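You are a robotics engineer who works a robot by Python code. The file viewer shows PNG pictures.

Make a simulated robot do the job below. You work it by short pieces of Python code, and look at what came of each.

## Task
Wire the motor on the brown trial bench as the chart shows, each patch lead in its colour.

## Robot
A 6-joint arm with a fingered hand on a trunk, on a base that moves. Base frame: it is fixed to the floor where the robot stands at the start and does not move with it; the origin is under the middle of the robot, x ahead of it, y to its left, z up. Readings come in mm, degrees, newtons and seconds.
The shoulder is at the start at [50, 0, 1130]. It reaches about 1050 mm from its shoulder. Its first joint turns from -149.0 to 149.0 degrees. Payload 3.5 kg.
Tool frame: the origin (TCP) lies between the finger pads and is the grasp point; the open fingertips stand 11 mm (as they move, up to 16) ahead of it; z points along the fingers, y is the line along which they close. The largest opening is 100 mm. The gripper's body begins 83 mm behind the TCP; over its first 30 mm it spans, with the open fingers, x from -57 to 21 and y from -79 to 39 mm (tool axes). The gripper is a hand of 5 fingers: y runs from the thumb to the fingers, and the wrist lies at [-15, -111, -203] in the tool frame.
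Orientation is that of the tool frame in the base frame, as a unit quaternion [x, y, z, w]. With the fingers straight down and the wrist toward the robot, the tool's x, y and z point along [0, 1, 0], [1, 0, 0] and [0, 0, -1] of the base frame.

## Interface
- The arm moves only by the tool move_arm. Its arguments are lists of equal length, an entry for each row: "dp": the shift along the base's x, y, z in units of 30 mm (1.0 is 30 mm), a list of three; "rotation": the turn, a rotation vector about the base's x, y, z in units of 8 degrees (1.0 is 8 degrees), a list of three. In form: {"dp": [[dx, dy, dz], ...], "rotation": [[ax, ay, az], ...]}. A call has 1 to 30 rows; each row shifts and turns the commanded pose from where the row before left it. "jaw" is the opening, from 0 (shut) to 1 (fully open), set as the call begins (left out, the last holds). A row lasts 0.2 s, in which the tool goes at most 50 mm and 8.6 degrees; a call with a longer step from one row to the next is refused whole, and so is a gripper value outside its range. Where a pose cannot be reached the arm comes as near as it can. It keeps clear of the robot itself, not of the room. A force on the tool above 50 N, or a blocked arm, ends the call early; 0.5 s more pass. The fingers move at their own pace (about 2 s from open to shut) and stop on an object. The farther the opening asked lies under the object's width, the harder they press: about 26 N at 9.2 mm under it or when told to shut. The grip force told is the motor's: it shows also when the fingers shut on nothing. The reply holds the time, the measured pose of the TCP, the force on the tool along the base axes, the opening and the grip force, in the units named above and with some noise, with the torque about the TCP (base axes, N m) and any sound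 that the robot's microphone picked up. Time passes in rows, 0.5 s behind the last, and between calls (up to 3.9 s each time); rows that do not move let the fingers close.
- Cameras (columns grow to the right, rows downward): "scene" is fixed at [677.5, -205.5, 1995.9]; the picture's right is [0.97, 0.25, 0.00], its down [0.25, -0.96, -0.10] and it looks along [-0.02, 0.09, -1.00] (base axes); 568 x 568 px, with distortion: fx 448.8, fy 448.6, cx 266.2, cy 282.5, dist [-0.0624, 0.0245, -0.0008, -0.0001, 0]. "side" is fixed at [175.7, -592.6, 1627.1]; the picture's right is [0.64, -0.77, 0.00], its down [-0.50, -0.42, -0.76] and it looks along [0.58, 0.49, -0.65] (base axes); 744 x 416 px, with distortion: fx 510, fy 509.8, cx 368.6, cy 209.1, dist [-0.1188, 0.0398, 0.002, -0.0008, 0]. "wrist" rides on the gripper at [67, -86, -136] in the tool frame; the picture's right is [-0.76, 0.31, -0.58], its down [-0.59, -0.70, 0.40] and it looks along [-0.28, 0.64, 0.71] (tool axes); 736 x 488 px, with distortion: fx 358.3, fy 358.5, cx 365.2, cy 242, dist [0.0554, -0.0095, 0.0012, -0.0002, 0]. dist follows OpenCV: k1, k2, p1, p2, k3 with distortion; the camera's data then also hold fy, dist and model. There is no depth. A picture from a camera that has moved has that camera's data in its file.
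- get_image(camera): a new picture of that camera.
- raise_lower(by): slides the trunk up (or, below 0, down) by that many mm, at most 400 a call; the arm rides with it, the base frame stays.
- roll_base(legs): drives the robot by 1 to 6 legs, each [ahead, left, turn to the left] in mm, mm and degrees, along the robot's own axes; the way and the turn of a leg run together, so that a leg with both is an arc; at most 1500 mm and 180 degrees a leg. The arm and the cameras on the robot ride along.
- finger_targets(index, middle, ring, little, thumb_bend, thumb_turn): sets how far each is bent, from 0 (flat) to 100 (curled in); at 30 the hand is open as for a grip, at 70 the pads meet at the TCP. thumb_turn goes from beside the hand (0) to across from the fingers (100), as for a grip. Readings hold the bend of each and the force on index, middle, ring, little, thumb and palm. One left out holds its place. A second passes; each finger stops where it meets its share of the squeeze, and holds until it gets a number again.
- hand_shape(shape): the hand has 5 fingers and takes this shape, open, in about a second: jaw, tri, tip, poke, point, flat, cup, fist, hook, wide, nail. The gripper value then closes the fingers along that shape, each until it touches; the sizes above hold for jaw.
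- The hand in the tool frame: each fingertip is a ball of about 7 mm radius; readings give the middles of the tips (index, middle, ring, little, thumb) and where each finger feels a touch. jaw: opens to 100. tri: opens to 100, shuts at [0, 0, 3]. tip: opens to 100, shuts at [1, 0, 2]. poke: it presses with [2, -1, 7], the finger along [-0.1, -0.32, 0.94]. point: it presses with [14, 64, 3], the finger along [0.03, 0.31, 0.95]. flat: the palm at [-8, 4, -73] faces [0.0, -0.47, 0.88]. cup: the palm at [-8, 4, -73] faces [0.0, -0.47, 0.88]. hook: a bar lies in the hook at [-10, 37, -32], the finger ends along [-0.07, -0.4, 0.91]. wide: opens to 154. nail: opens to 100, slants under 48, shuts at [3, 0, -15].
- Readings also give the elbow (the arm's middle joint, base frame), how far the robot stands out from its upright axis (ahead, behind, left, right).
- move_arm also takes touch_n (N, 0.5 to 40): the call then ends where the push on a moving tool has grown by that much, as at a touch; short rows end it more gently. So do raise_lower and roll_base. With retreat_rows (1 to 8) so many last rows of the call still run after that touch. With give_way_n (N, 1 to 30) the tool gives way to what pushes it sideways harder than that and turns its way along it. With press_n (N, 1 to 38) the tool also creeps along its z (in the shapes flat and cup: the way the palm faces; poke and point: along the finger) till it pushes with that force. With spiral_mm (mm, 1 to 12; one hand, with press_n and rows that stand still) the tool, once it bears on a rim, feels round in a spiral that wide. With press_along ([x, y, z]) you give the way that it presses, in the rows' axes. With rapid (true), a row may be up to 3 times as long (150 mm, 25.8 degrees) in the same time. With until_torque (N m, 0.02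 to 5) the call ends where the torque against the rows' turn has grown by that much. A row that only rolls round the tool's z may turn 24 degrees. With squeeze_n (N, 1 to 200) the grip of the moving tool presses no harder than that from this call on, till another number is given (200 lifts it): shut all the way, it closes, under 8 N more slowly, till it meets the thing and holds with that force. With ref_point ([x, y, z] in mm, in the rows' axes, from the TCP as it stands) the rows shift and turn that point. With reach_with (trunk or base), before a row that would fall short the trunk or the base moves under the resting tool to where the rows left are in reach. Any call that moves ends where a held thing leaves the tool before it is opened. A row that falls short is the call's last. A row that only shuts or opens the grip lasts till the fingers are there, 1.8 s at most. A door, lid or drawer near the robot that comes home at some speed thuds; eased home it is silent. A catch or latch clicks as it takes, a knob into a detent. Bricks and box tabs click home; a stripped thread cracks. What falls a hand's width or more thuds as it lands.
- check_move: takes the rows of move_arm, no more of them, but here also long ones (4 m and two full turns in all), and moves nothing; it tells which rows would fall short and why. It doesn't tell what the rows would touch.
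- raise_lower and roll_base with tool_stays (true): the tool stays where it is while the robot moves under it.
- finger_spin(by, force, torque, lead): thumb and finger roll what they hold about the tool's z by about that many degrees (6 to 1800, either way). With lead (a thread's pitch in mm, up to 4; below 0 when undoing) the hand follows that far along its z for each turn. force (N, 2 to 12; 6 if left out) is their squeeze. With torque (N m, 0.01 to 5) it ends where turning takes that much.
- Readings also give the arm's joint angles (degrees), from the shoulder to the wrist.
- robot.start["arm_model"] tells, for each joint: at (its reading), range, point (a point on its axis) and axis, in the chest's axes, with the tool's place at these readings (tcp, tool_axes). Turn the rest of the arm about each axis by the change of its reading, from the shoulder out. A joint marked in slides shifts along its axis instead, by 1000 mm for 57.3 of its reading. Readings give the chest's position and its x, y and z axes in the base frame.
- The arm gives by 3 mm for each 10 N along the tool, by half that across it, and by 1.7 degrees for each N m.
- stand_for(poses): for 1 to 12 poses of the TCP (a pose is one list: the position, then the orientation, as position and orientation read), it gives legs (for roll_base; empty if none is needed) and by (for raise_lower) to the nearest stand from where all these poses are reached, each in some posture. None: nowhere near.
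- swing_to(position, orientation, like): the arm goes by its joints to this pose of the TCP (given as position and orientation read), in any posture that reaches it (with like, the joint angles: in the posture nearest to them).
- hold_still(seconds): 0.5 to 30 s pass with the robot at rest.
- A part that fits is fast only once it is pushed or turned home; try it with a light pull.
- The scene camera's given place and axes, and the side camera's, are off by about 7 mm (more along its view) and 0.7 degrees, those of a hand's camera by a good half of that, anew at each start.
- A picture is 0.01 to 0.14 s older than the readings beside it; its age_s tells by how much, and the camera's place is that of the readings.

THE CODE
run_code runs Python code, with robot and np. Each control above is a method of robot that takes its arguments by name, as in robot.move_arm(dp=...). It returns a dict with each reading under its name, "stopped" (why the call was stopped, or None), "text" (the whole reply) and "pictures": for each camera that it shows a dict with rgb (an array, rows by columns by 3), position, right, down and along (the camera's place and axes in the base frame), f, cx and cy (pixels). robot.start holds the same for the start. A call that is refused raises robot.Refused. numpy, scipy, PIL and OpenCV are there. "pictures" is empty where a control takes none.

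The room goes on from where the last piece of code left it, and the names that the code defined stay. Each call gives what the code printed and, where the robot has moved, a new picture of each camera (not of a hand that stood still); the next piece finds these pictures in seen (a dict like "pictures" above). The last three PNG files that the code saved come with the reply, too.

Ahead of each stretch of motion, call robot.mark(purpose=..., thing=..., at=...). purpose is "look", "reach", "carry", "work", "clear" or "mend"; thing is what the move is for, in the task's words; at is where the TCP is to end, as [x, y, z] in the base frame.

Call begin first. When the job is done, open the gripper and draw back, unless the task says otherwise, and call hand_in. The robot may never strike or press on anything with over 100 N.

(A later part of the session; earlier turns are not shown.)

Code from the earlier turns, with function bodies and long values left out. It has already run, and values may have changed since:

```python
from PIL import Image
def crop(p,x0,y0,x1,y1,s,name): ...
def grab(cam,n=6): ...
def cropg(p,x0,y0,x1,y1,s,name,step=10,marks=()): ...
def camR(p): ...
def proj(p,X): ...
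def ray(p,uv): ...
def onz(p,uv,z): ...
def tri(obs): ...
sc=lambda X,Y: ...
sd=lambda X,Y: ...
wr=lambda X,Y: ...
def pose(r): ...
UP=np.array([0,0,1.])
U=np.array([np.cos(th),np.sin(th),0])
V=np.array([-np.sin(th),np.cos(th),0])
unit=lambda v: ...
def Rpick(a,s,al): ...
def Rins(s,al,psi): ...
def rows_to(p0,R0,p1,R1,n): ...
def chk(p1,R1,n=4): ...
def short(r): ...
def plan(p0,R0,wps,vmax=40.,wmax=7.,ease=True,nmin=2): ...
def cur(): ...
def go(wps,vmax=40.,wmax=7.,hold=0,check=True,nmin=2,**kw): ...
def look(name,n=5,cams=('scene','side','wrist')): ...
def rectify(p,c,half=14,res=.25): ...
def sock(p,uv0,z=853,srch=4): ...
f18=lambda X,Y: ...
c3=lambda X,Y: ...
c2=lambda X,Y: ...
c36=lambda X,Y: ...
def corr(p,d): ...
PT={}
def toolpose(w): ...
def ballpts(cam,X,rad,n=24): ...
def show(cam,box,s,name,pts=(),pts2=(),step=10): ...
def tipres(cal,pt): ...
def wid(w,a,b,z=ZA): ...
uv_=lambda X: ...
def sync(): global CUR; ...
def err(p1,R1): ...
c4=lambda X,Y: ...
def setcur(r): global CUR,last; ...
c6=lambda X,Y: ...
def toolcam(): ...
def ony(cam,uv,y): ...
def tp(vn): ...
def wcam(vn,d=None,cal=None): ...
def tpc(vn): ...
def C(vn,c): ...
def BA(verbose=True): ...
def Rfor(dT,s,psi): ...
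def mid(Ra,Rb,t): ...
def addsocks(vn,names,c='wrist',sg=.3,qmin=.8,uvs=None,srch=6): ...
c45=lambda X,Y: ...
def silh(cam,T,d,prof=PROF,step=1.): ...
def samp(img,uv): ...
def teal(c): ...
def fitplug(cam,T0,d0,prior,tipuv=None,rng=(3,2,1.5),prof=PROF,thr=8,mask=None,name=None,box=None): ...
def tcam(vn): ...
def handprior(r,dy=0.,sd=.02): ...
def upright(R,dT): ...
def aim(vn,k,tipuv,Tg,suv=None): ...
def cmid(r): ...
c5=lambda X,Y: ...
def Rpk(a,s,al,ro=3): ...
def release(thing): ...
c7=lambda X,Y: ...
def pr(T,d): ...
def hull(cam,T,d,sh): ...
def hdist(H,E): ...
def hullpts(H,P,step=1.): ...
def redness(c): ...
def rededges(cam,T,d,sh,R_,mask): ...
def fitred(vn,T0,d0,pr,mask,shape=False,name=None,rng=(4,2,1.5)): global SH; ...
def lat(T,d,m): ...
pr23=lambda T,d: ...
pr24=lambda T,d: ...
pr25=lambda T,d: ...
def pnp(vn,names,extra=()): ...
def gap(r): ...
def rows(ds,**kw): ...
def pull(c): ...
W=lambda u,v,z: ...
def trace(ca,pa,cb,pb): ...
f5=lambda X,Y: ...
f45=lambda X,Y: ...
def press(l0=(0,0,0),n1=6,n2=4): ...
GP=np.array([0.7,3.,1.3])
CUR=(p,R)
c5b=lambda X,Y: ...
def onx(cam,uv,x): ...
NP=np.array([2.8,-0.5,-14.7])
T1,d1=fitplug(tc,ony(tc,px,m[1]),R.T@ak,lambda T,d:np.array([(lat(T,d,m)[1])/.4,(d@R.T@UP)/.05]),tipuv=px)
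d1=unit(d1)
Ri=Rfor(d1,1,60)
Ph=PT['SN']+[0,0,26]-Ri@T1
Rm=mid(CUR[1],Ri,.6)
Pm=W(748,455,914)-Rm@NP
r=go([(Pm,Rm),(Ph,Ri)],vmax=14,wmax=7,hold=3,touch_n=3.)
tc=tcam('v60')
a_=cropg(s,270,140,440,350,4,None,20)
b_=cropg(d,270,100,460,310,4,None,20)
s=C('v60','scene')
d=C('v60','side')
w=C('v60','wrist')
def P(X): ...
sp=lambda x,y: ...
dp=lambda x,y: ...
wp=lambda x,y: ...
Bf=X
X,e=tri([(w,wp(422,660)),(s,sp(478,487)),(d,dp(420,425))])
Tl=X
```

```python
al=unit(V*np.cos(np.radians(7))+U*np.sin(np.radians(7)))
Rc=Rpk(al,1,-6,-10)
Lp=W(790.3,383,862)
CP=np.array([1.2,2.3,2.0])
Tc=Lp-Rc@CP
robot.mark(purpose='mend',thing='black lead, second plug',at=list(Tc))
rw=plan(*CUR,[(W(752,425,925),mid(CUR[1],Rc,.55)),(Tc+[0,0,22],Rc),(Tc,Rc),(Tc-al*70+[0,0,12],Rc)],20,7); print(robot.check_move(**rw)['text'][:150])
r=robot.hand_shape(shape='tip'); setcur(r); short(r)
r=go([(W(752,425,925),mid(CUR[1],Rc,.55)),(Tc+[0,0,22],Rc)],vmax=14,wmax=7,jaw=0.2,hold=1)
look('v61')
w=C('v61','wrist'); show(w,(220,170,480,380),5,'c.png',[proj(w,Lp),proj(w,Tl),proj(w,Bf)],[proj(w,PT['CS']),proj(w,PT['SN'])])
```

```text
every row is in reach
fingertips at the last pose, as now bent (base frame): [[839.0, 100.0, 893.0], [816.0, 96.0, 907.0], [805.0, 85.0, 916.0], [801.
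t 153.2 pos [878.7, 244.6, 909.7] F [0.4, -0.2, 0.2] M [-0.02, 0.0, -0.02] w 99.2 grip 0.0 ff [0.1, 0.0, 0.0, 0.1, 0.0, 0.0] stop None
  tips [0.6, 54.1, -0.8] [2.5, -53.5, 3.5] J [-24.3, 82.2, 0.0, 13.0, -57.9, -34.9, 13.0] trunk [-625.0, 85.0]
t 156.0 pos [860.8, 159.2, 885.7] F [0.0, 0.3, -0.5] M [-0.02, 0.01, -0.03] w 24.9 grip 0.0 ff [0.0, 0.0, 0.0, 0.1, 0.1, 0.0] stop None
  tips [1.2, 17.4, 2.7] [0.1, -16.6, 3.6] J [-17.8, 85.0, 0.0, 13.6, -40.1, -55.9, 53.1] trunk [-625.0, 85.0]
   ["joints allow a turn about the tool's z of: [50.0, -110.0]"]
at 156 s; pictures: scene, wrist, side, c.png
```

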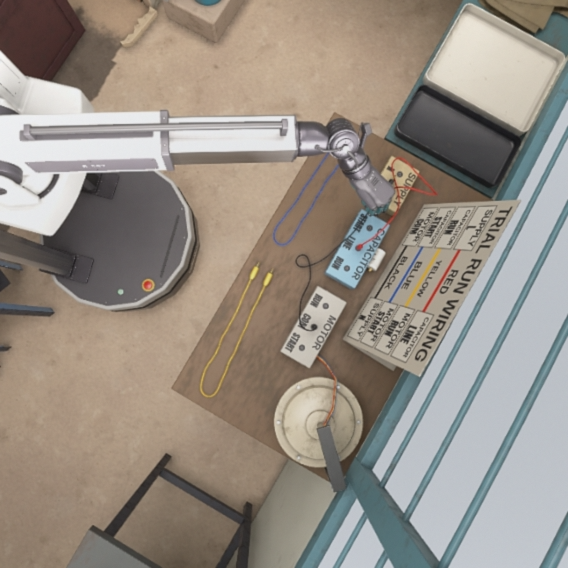

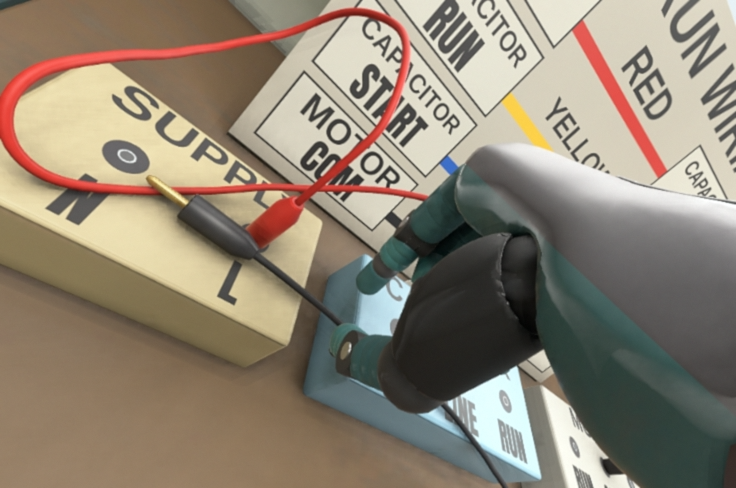

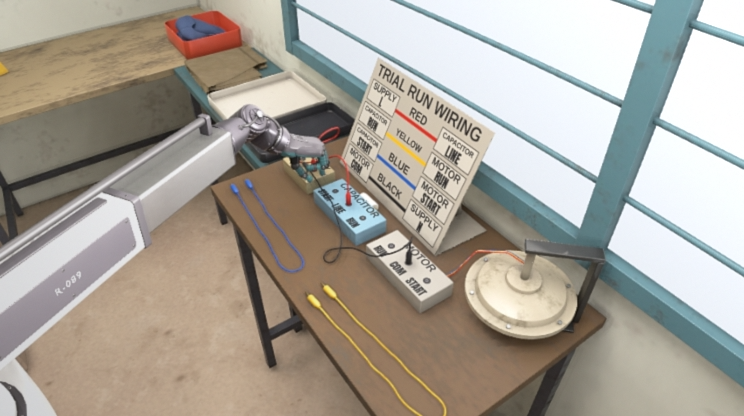

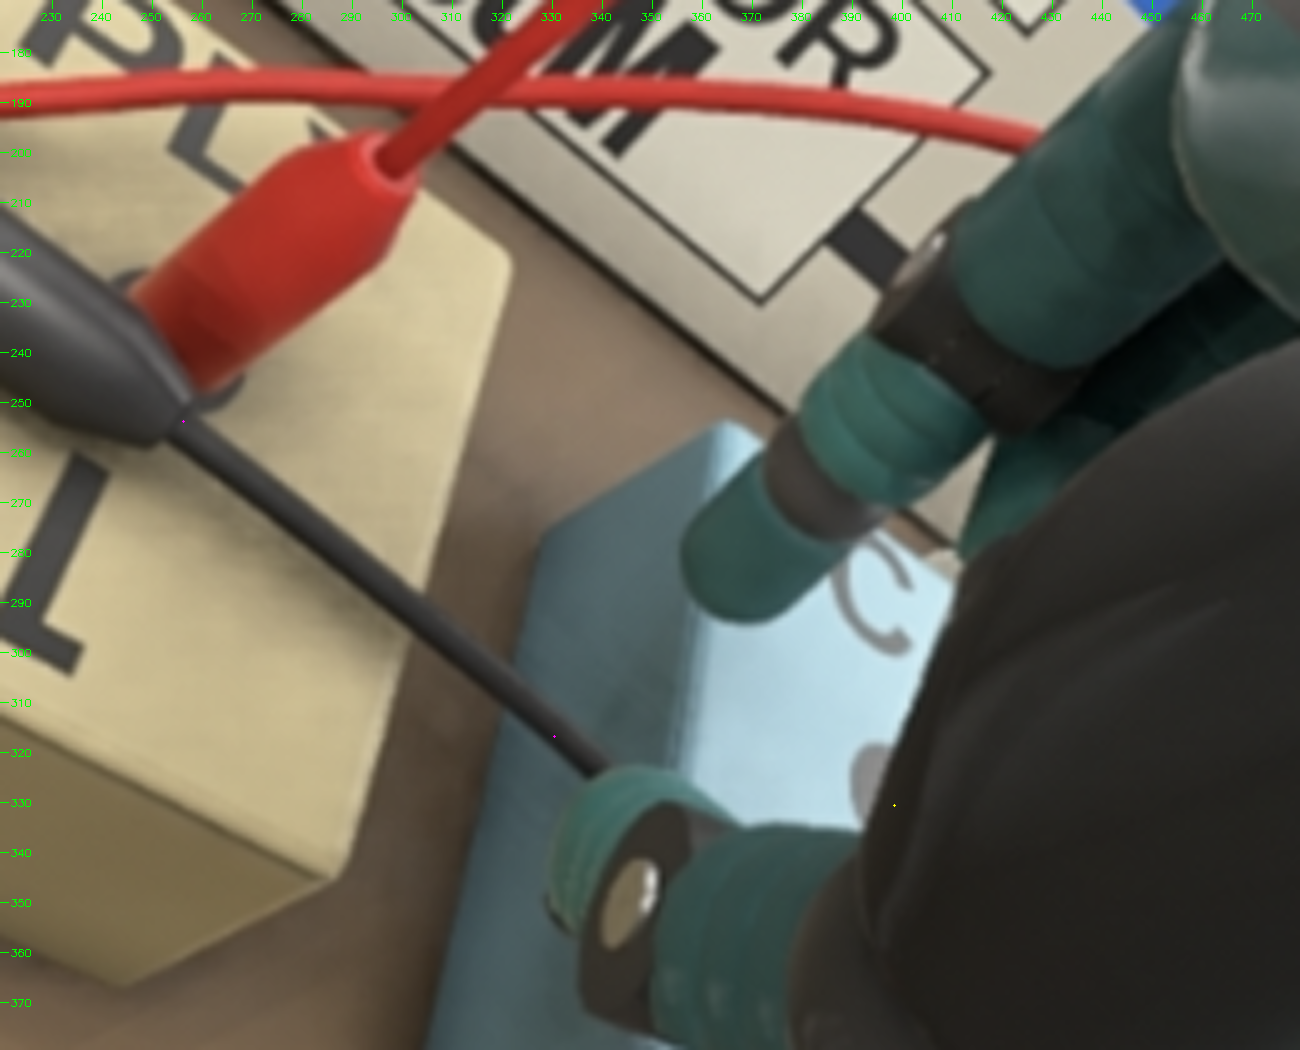

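```python
w=C('v61','wrist'); w0=C('v60','wrist')
cp=lambda x,y:np.array([220+x/5-.5,170+y/5-.5])
trace(w,[cp(300,512),cp(420,612),cp(510,692),cp(590,765)],w0,[wp(422,660),wp(410,760),wp(388,860),wp(370,950),wp(362,1005)])
pts=[tri([(w,cp(545,725)),(w0,x)]) for x in [wp(370,950)*(1-k)+wp(362,1005)*k for k in np.linspace(-1,1.5,26)]]
Lp=min(pts,key=lambda o:np.abs(o[1]).sum())[0]; print(P(Lp))
CP=np.array([1.2,1.5,1.2]); Tc=Lp-Rc@CP; print(Tc-CUR[0])
r=go([(Tc,Rc)],vmax=6,touch_n=3.)
r=rows([[0,0,0]]*7,jaw=0.,squeeze_n=4)
look('v62')
w=C('v62','wrist'); show(w,(220,170,480,380),5,'c.png',[proj(w,Lp),proj(w,Tl),proj(w,Bf)])
```

```text
[794.99 418.69] 865 0.3
[793.7  402.61] 864 0.0
[792.03 389.59] 862 0.3
[789.55 378.48] 862 2.5
[790.9 384.2 862. ]
[  2.16   0.64 -23.09]
t 157.6 pos [863.5, 160.7, 863.6] F [-0.2, -0.9, -0.1] M [-0.05, -0.01, 0.02] w 24.8 grip 0.1 ff [0.0, 0.0, 0.1, 0.0, 0.0, 0.1] stop None
  tips [1.2, 17.4, 2.7] [0.1, -16.6, 3.6] J [-17.9, 83.2, 0.0, 13.9, -41.0, -54.6, 54.5] trunk [-625.0, 85.0]
   ["joints allow a turn about the tool's z of: [50.0, -110.0]"]
t 161.7 pos [863.3, 160.6, 863.5] F [-0.1, -0.7, -0.4] M [-0.01, 0.01, -0.02] w 0.0 grip 0.1 ff [0.0, 0.0, 0.0, 0.1, 0.1, 0.0] stop None
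  tips [1.4, 8.5, 1.5] [0.7, -6.5, 5.0] J [-17.9, 83.2, 0.0, 13.9, -41.0, -54.6, 54.5] trunk [-625.0, 85.0]
   ['mean force: [-0.02, -0.01, -0.07]', "joints allow a turn about the tool's z of: [50.0, -110.0]"]
at 162 s; pictures: scene, wrist, side, c.png
```

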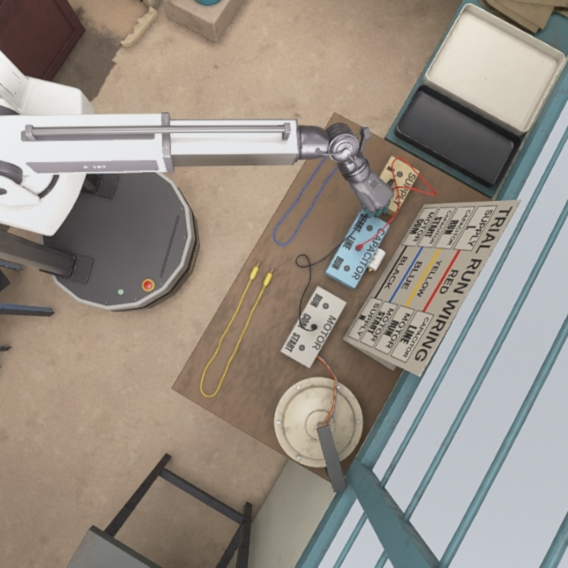

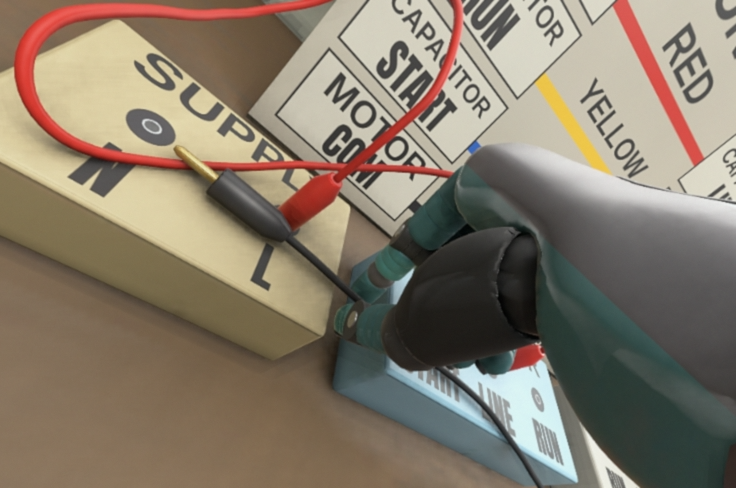

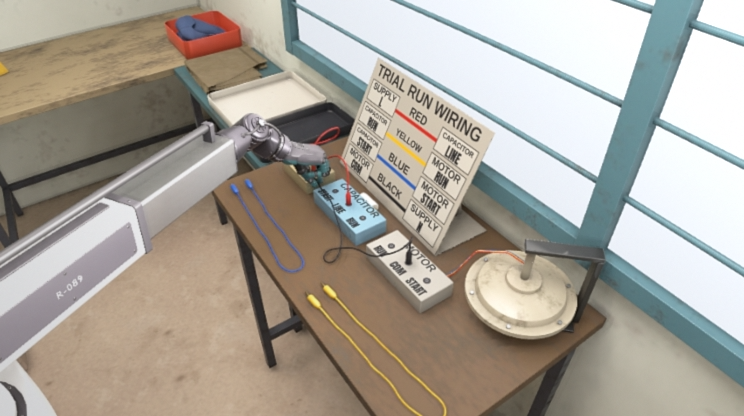

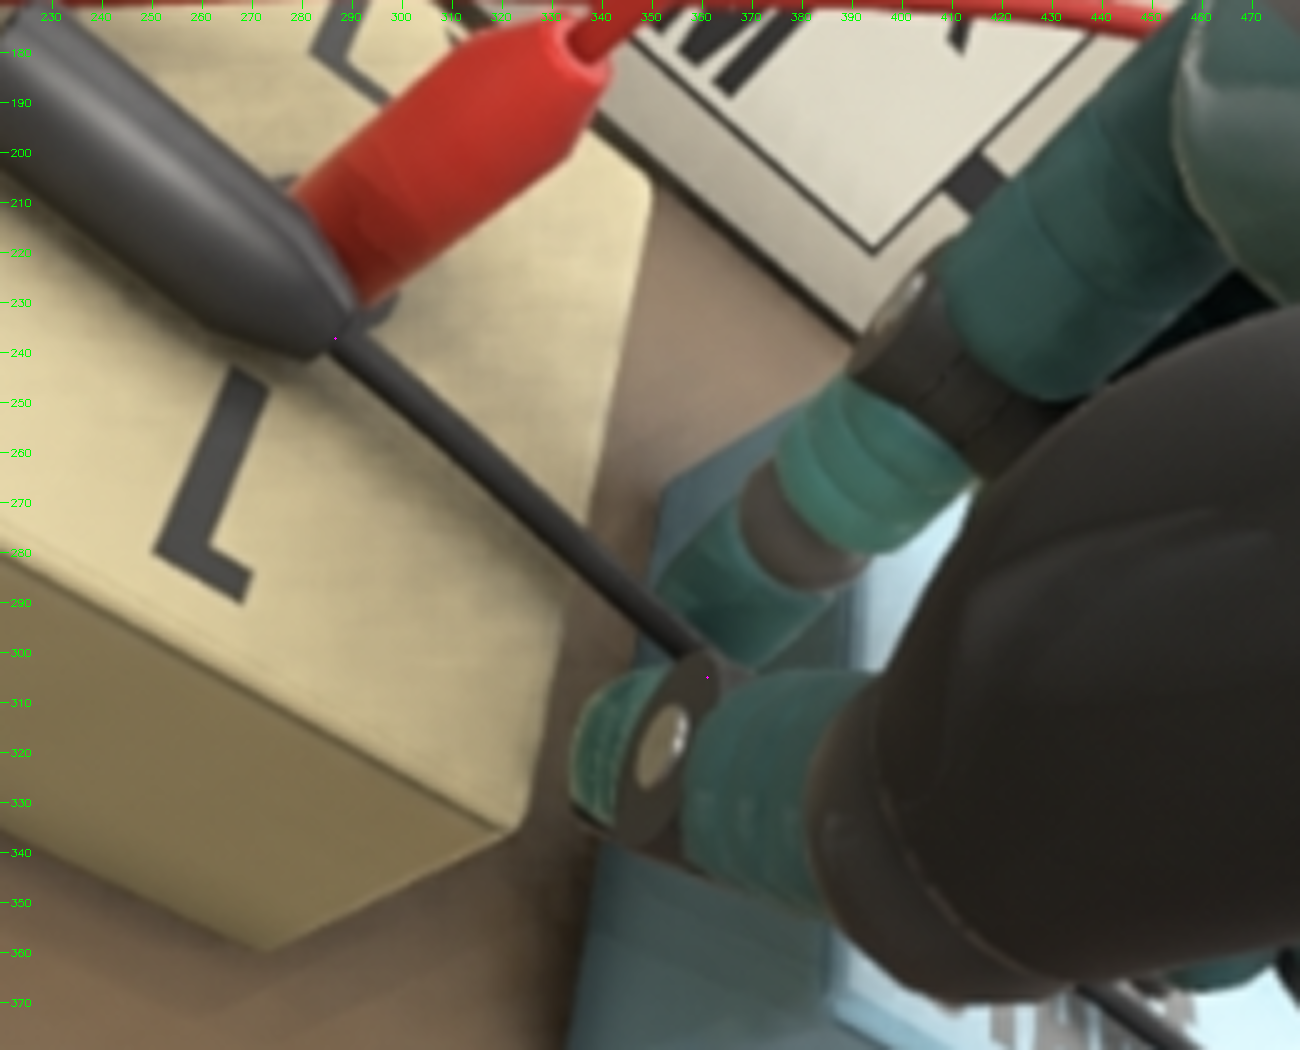

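```python
r=robot.hold_still(seconds=0.8); setcur(r); short(r); print(r['bend'])
look('v63')
w=C('v63','wrist'); show(w,(300,240,440,360),7,'c.png',[proj(w,Lp),proj(w,Tl),proj(w,Bf)])
```

```text
t 162.5 pos [863.3, 160.6, 863.4] F [-0.3, -1.0, 0.0] M [-0.02, 0.03, -0.02] w 0.0 grip 0.1 ff [0.1, 0.0, 0.0, 0.0, 0.0, 0.1] stop None
  tips [2.3, 7.4, 2.1] [0.7, -6.5, 5.0] J [-17.9, 83.2, 0.0, 13.9, -41.0, -54.6, 54.5] trunk [-625.0, 85.0]
   ['mean force: [0.31, -0.54, 0.31]']
[70.0, 90.0, 94.0, 96.0, 70.0, 100.0]
at 163 s; pictures: scene, wrist, side, c.png
```

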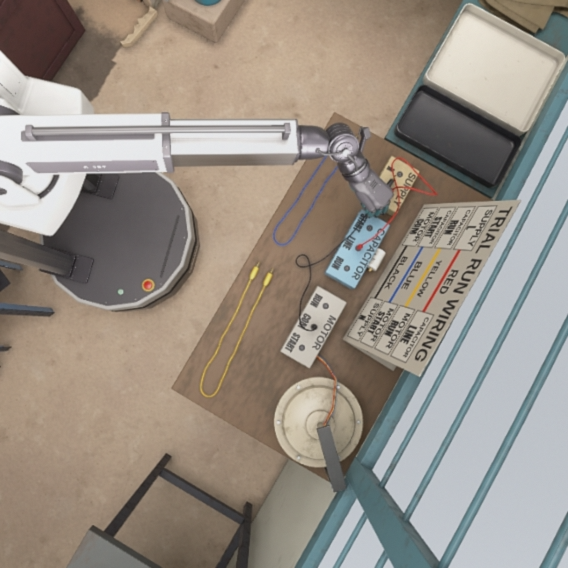

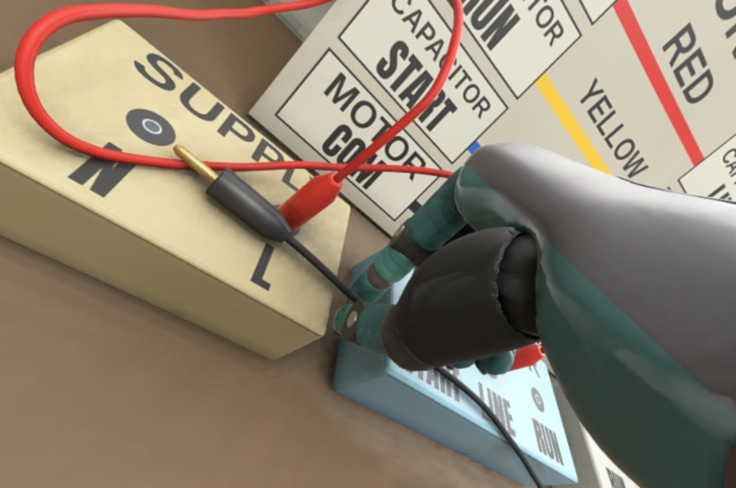

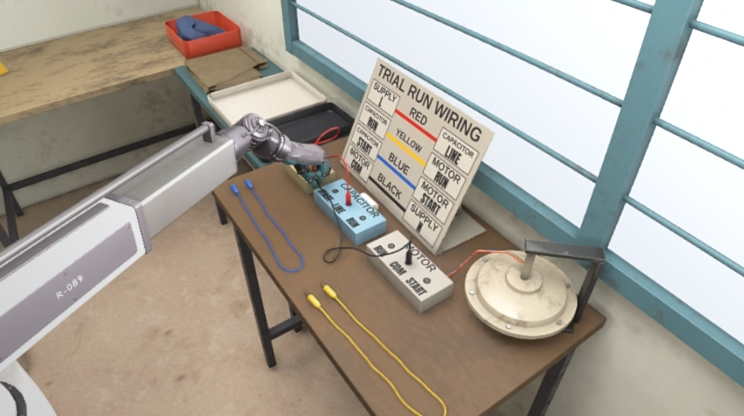

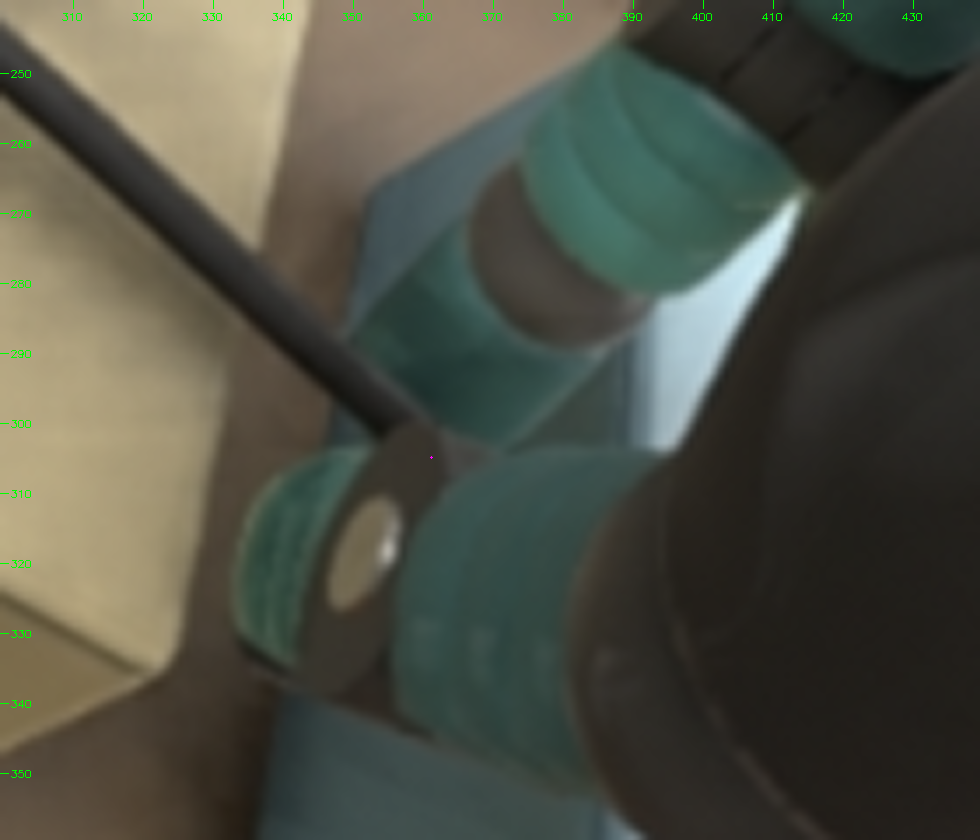

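```python
print(CUR[1].T@(Lp-CUR[0]))
r=rows([[0,0,0]]*4,jaw=0.,squeeze_n=12); print(r['bend'])
look('v63')
w=C('v63','wrist'); show(w,(300,240,440,360),7,'c.png',[proj(w,Lp),proj(w,Tl),proj(w,Bf)])
```

```text
[0.54 0.95 1.7 ]
t 163.5 pos [863.3, 160.6, 863.5] F [0.6, -0.8, -0.9] M [0.02, -0.01, -0.03] w 0.0 grip 0.0 ff [0.0, 0.1, 0.0, 0.1, 0.0, 0.0] stop None
  tips [2.0, 6.8, 2.0] [0.7, -6.5, 5.0] J [-17.9, 83.2, 0.0, 13.9, -41.0, -54.6, 54.5] trunk [-625.0, 85.0]
   ['mean force: [-0.07, -0.34, -0.25]', "joints allow a turn about the tool's z of: [50.0, -110.0]"]
[70.0, 90.0, 94.0, 96.0, 70.0, 100.0]
at 164 s; pictures: scene, wrist, side, c.png
```

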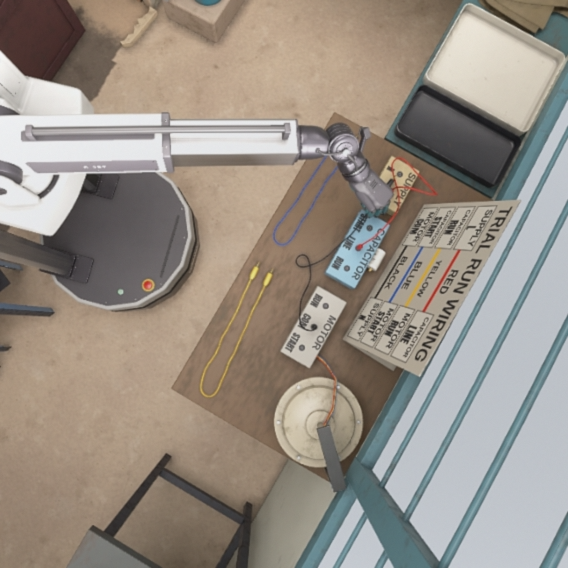

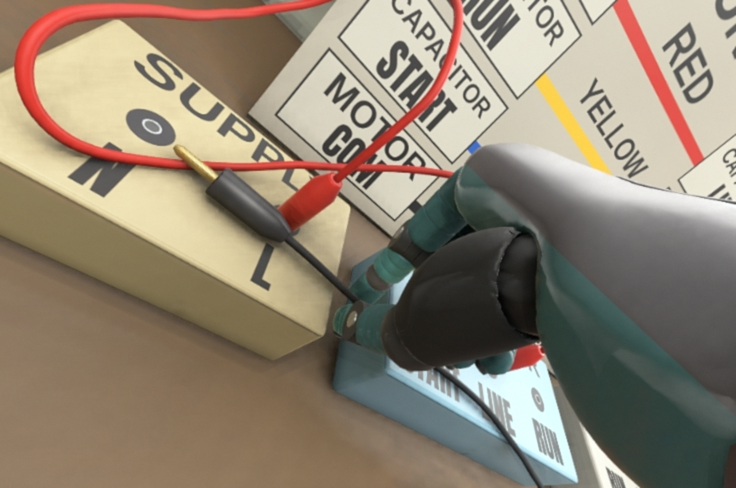

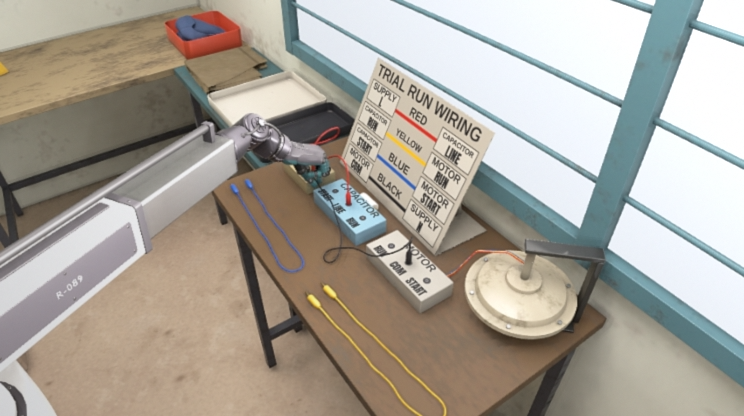

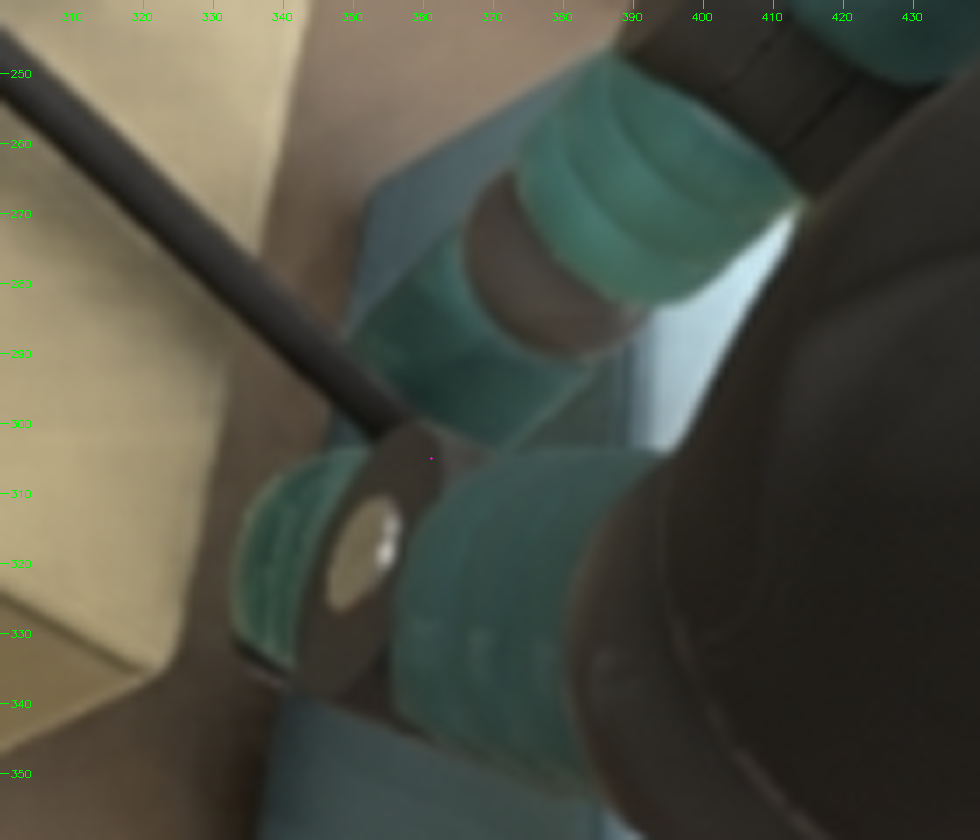

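```python
r=rows([[0,0,0]]*7,jaw=0.,squeeze_n=200); print(r['bend'])
look('v63')
w=C('v63','wrist'); show(w,(300,240,440,360),7,'c.png',[proj(w,Lp),proj(w,Tl),proj(w,Bf)])
```

```text
t 165.4 pos [863.4, 160.7, 863.4] F [-0.1, -0.2, 0.1] M [-0.01, 0.0, 0.01] w 0.0 grip 26.0 ff [0.0, 0.0, 0.0, 0.1, 0.0, 0.1] stop None
  tips [1.5, 4.6, 1.0] [1.7, -5.0, 3.9] J [-17.9, 83.2, 0.0, 13.9, -41.0, -54.6, 54.5] trunk [-625.0, 85.0]
   ['mean force: [-0.03, -0.35, -0.05]', "joints allow a turn about the tool's z of: [50.0, -110.0]"]
[71.0, 93.0, 100.0, 100.0, 70.0, 100.0]
at 165 s; pictures: scene, wrist, side, c.png
```

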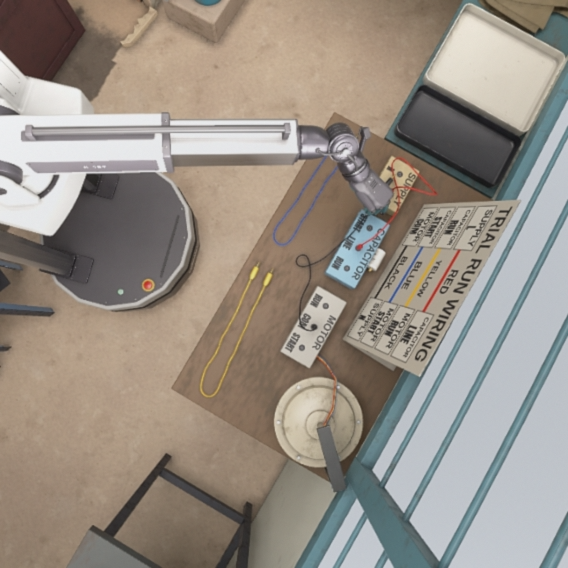

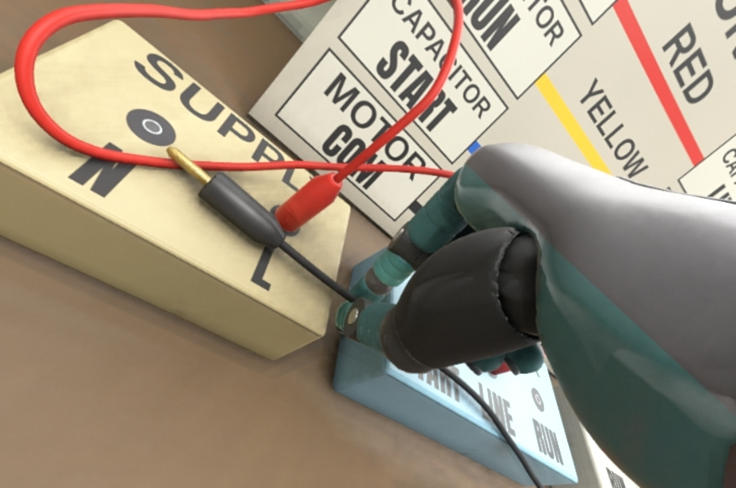

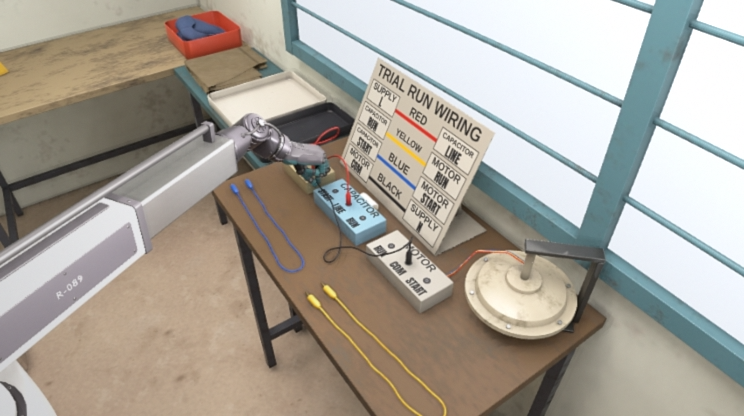

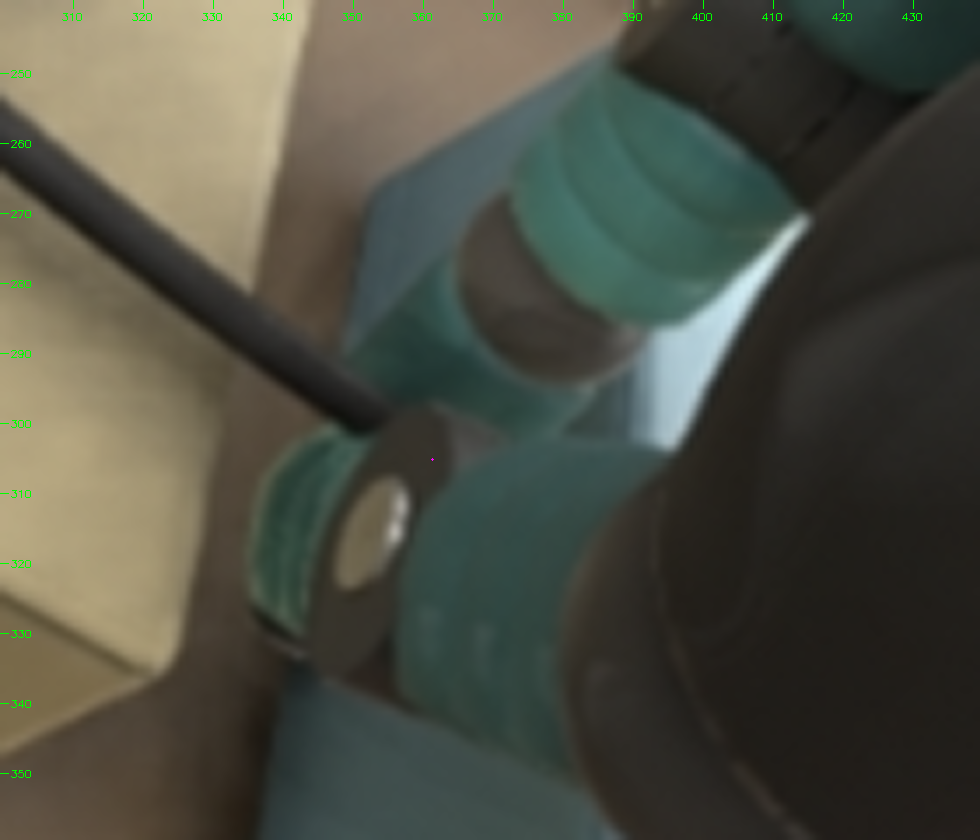

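```python
p0=CUR[0].copy()
r=go([(p0+[0,0,11]-al*4,Rc),(p0+[0,0,13]-al*30,Rc)],vmax=6,hold=1)
look('v64')
w=C('v64','wrist'); show(w,(100,80,440,380),4,'c.png',[proj(w,Lp),proj(w,Tl),proj(w,Bf)])
```

```text
t 167.7 pos [851.9, 133.8, 876.5] F [0.7, 1.3, -0.2] M [-0.01, 0.03, 0.02] w 0.0 grip 25.7 ff [0.0, 0.0, 0.1, 0.0, 0.0, 0.0] stop None
  tips [1.5, 4.6, 1.0] [1.7, -5.0, 3.9] J [-16.0, 84.0, 0.0, 12.7, -39.8, -54.0, 52.1] trunk [-625.0, 85.0]
   ["joints allow a turn about the tool's z of: [60.0, -120.0]"]
at 168 s; pictures: scene, wrist, side, c.png
```

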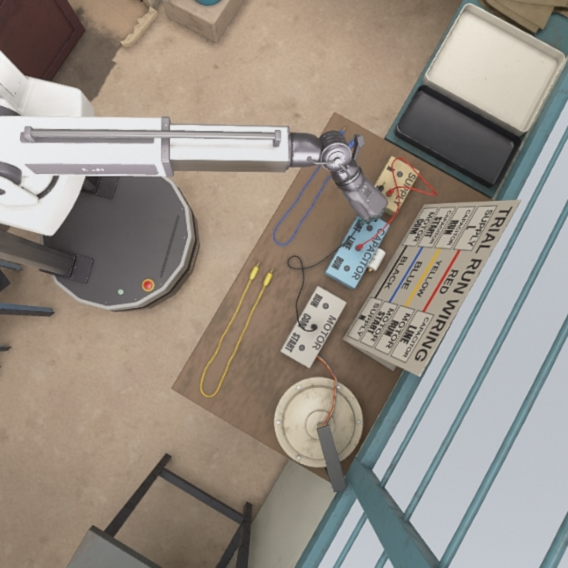

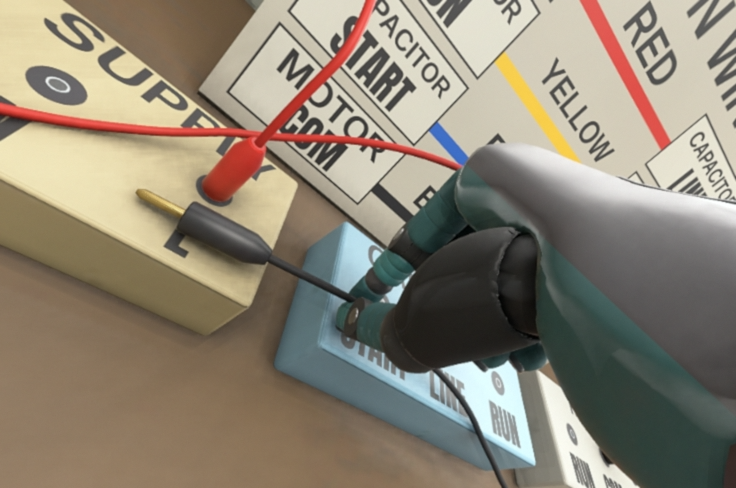

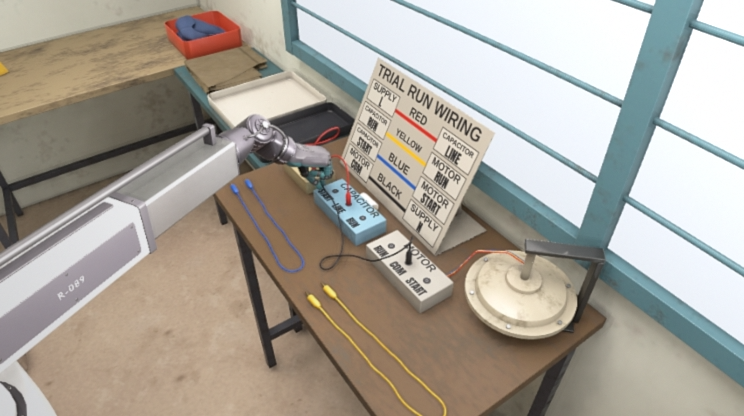

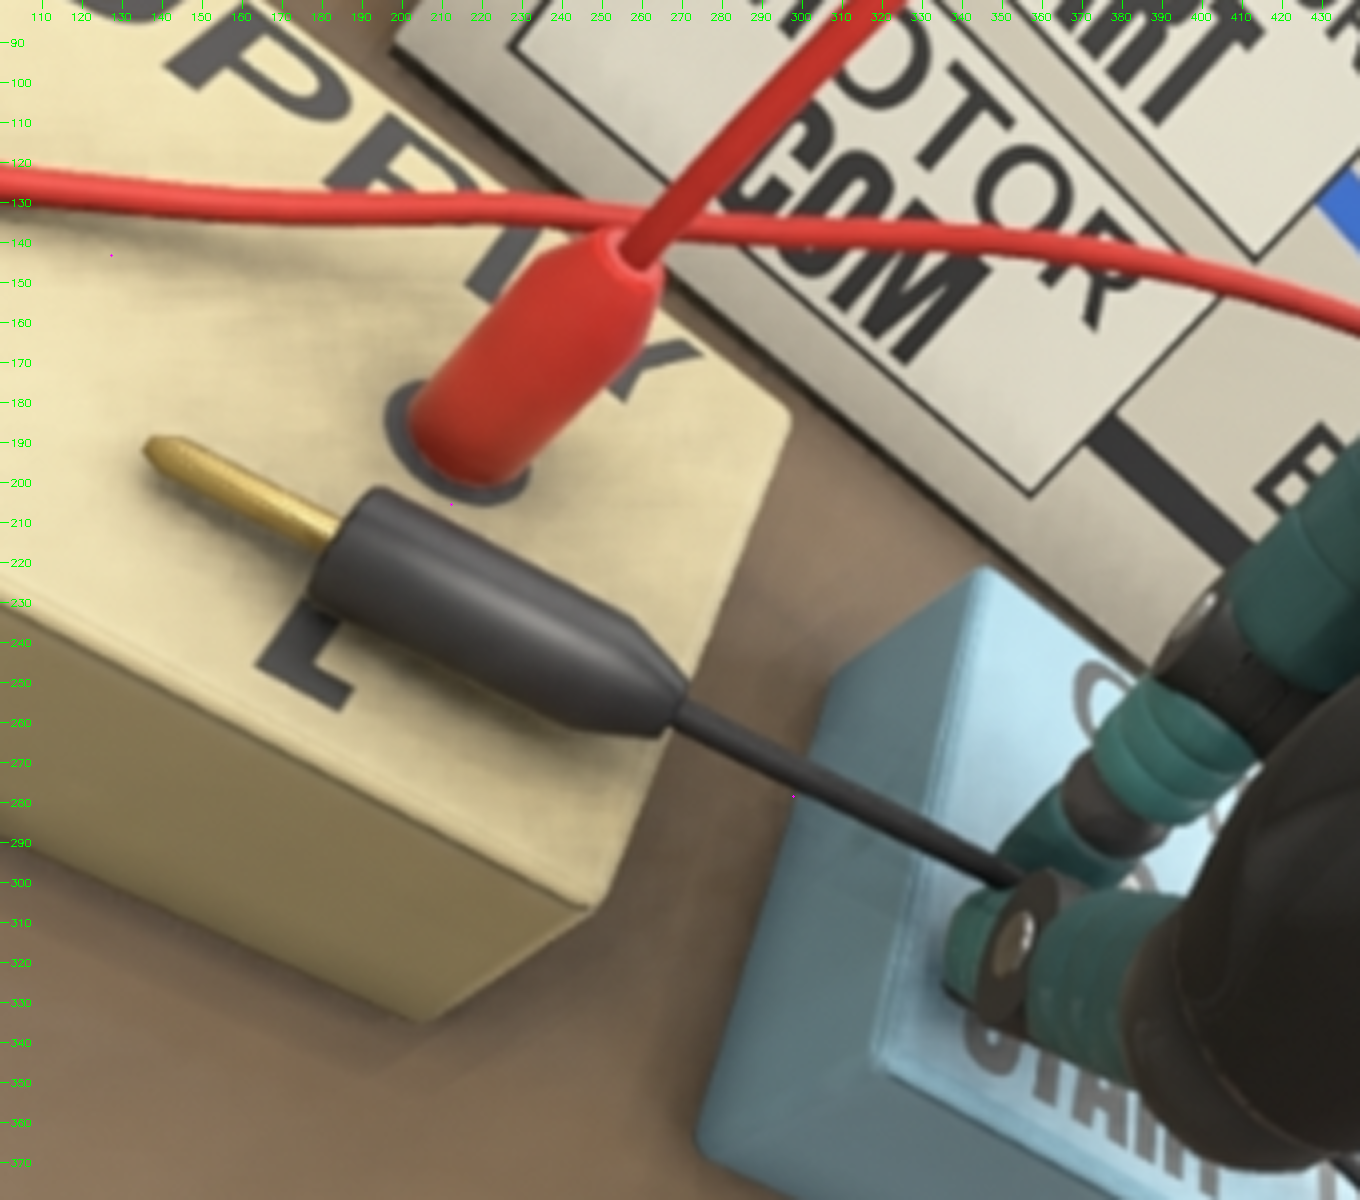

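```python
q=lambda x,y:np.array([100+x/4-.5,80+y/4-.5])
T,d=fitplug(w,onz(w,q(143,447),863.5),unit(V-0.15*UP),lambda T,d:np.array([((T-17.8*d)[2]-865.9)/.4]),tipuv=q(143,447))
Bf=T-17.8*d; print(P(T),P(Bf),P(T-53*d))
print('edge',P(onz(w,q(600,900),859.5)),P(onz(w,q(700,660),859.5)),'cap',P(onz(w,q(878,1060),859.5)),P(onz(w,q(930,800),859.5)))
L=uv_(Bf)[1]-397.5; print(L)
r=go([(CUR[0]-V*L+U*1,Rc)],vmax=6,hold=1)
look('v65')
w=C('v65','wrist'); show(w,(100,80,440,380),4,'c.png',[proj(w,Bf-V*L)])
```

```text
fit tip [878.22 231.07 863.8 ] dir [ 0.26  0.96 -0.12] n 66 dr [-0.1 -0.1]
[785.3 456.  863.8] [785.5 438.3 865.9] [785.8 403.3 869.9]
edge [768.6 400.2 859.5] [802.9 399.8 859.5] cap [767.6 363.3 859.5] [804.4 363.9 859.5]
40.81014083384173
t 169.7 pos [841.2, 93.1, 875.1] F [0.0, -1.2, 0.7] M [0.0, 0.0, -0.01] w 0.0 grip 26.0 ff [0.0, 0.0, 0.0, 0.0, 0.0, 0.0] stop None
  tips [1.5, 4.6, 1.0] [1.7, -5.0, 3.9] J [-13.1, 83.7, 0.0, 11.6, -39.0, -51.7, 49.8] trunk [-625.0, 85.0]
   ["joints allow a turn about the tool's z of: [80.0, -130.0]"]
at 170 s; pictures: scene, wrist, side, c.png
```

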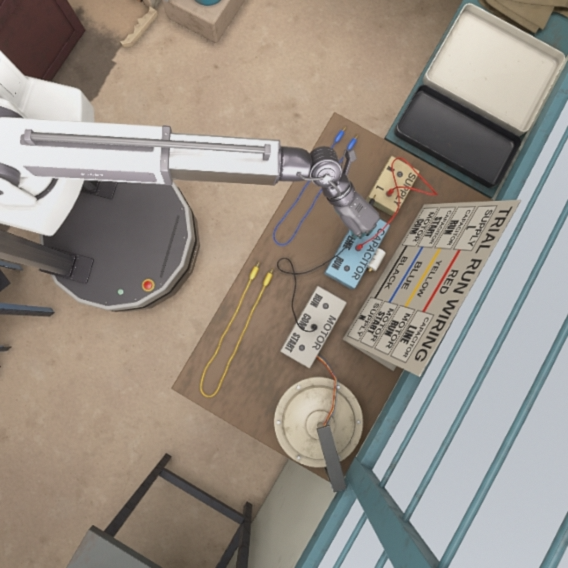

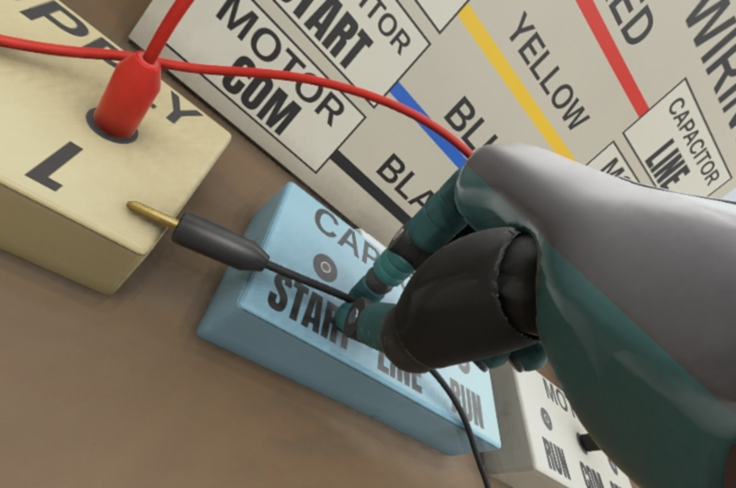

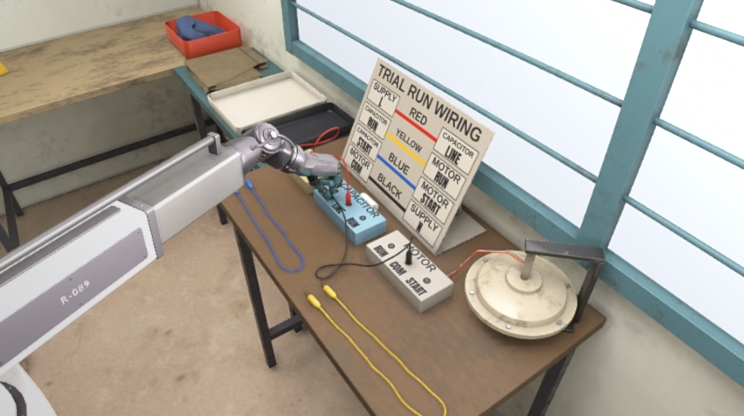

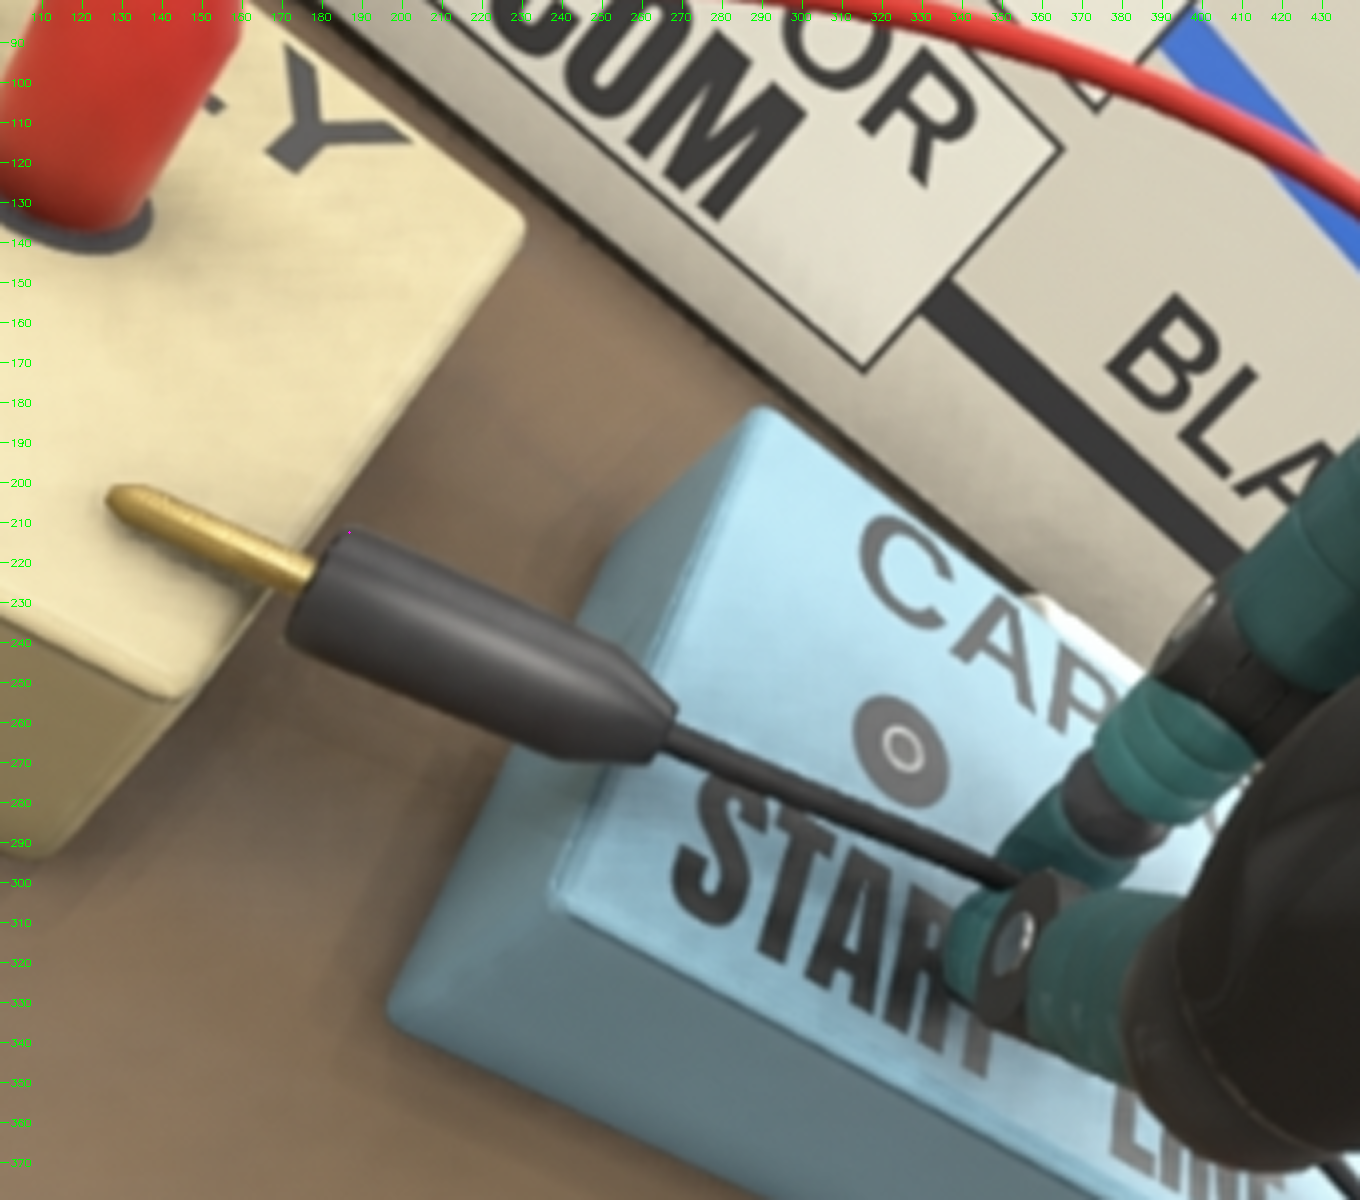

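```python
p0=CUR[0].copy()
Rg=Rpk(V,1,31,-8); G=W(784,381.5,861.5); Tg=G-Rg@GP
rw=plan(p0+U*4+[0,0,-1],Rc,[(p0+U*3+V*12+[0,0,12],mid(Rc,Rg,.15)),(Tg+[0,0,24],Rg)],12,6)
rw['dp']=[list((U*2-UP*.5)/30)]*2+[[0,0,0]]*4+rw['dp']; rw['rotation']=[[0,0,0]]*6+rw['rotation']
print(robot.check_move(**rw)['text'][:60])
r=robot.move_arm(**rw,jaw=0.25); setcur(r); short(r)
look('v66',10)
w=C('v66','wrist'); show(w,(220,200,460,400),5,'c.png',[proj(w,G)],[proj(w,PT['SN'])])
```

```text
every row is in reach
fingertips at the last pose, as now be
t 172.9 pos [855.5, 158.0, 886.5] F [1.4, 0.8, -0.3] M [0.02, -0.02, 0.02] w 24.7 grip 0.0 ff [0.0, 0.0, 0.0, 0.0, 0.0, 0.0] stop None
  tips [-0.4, 20.1, 4.2] [0.0, -20.8, 2.6] J [-7.3, 81.7, 0.0, 10.1, 12.2, -28.6, 23.9] trunk [-625.0, 85.0]
   ["joints allow a turn about the tool's z of: [110.0, -120.0]"]
at 173 s; pictures: scene, wrist, side, c.png
```

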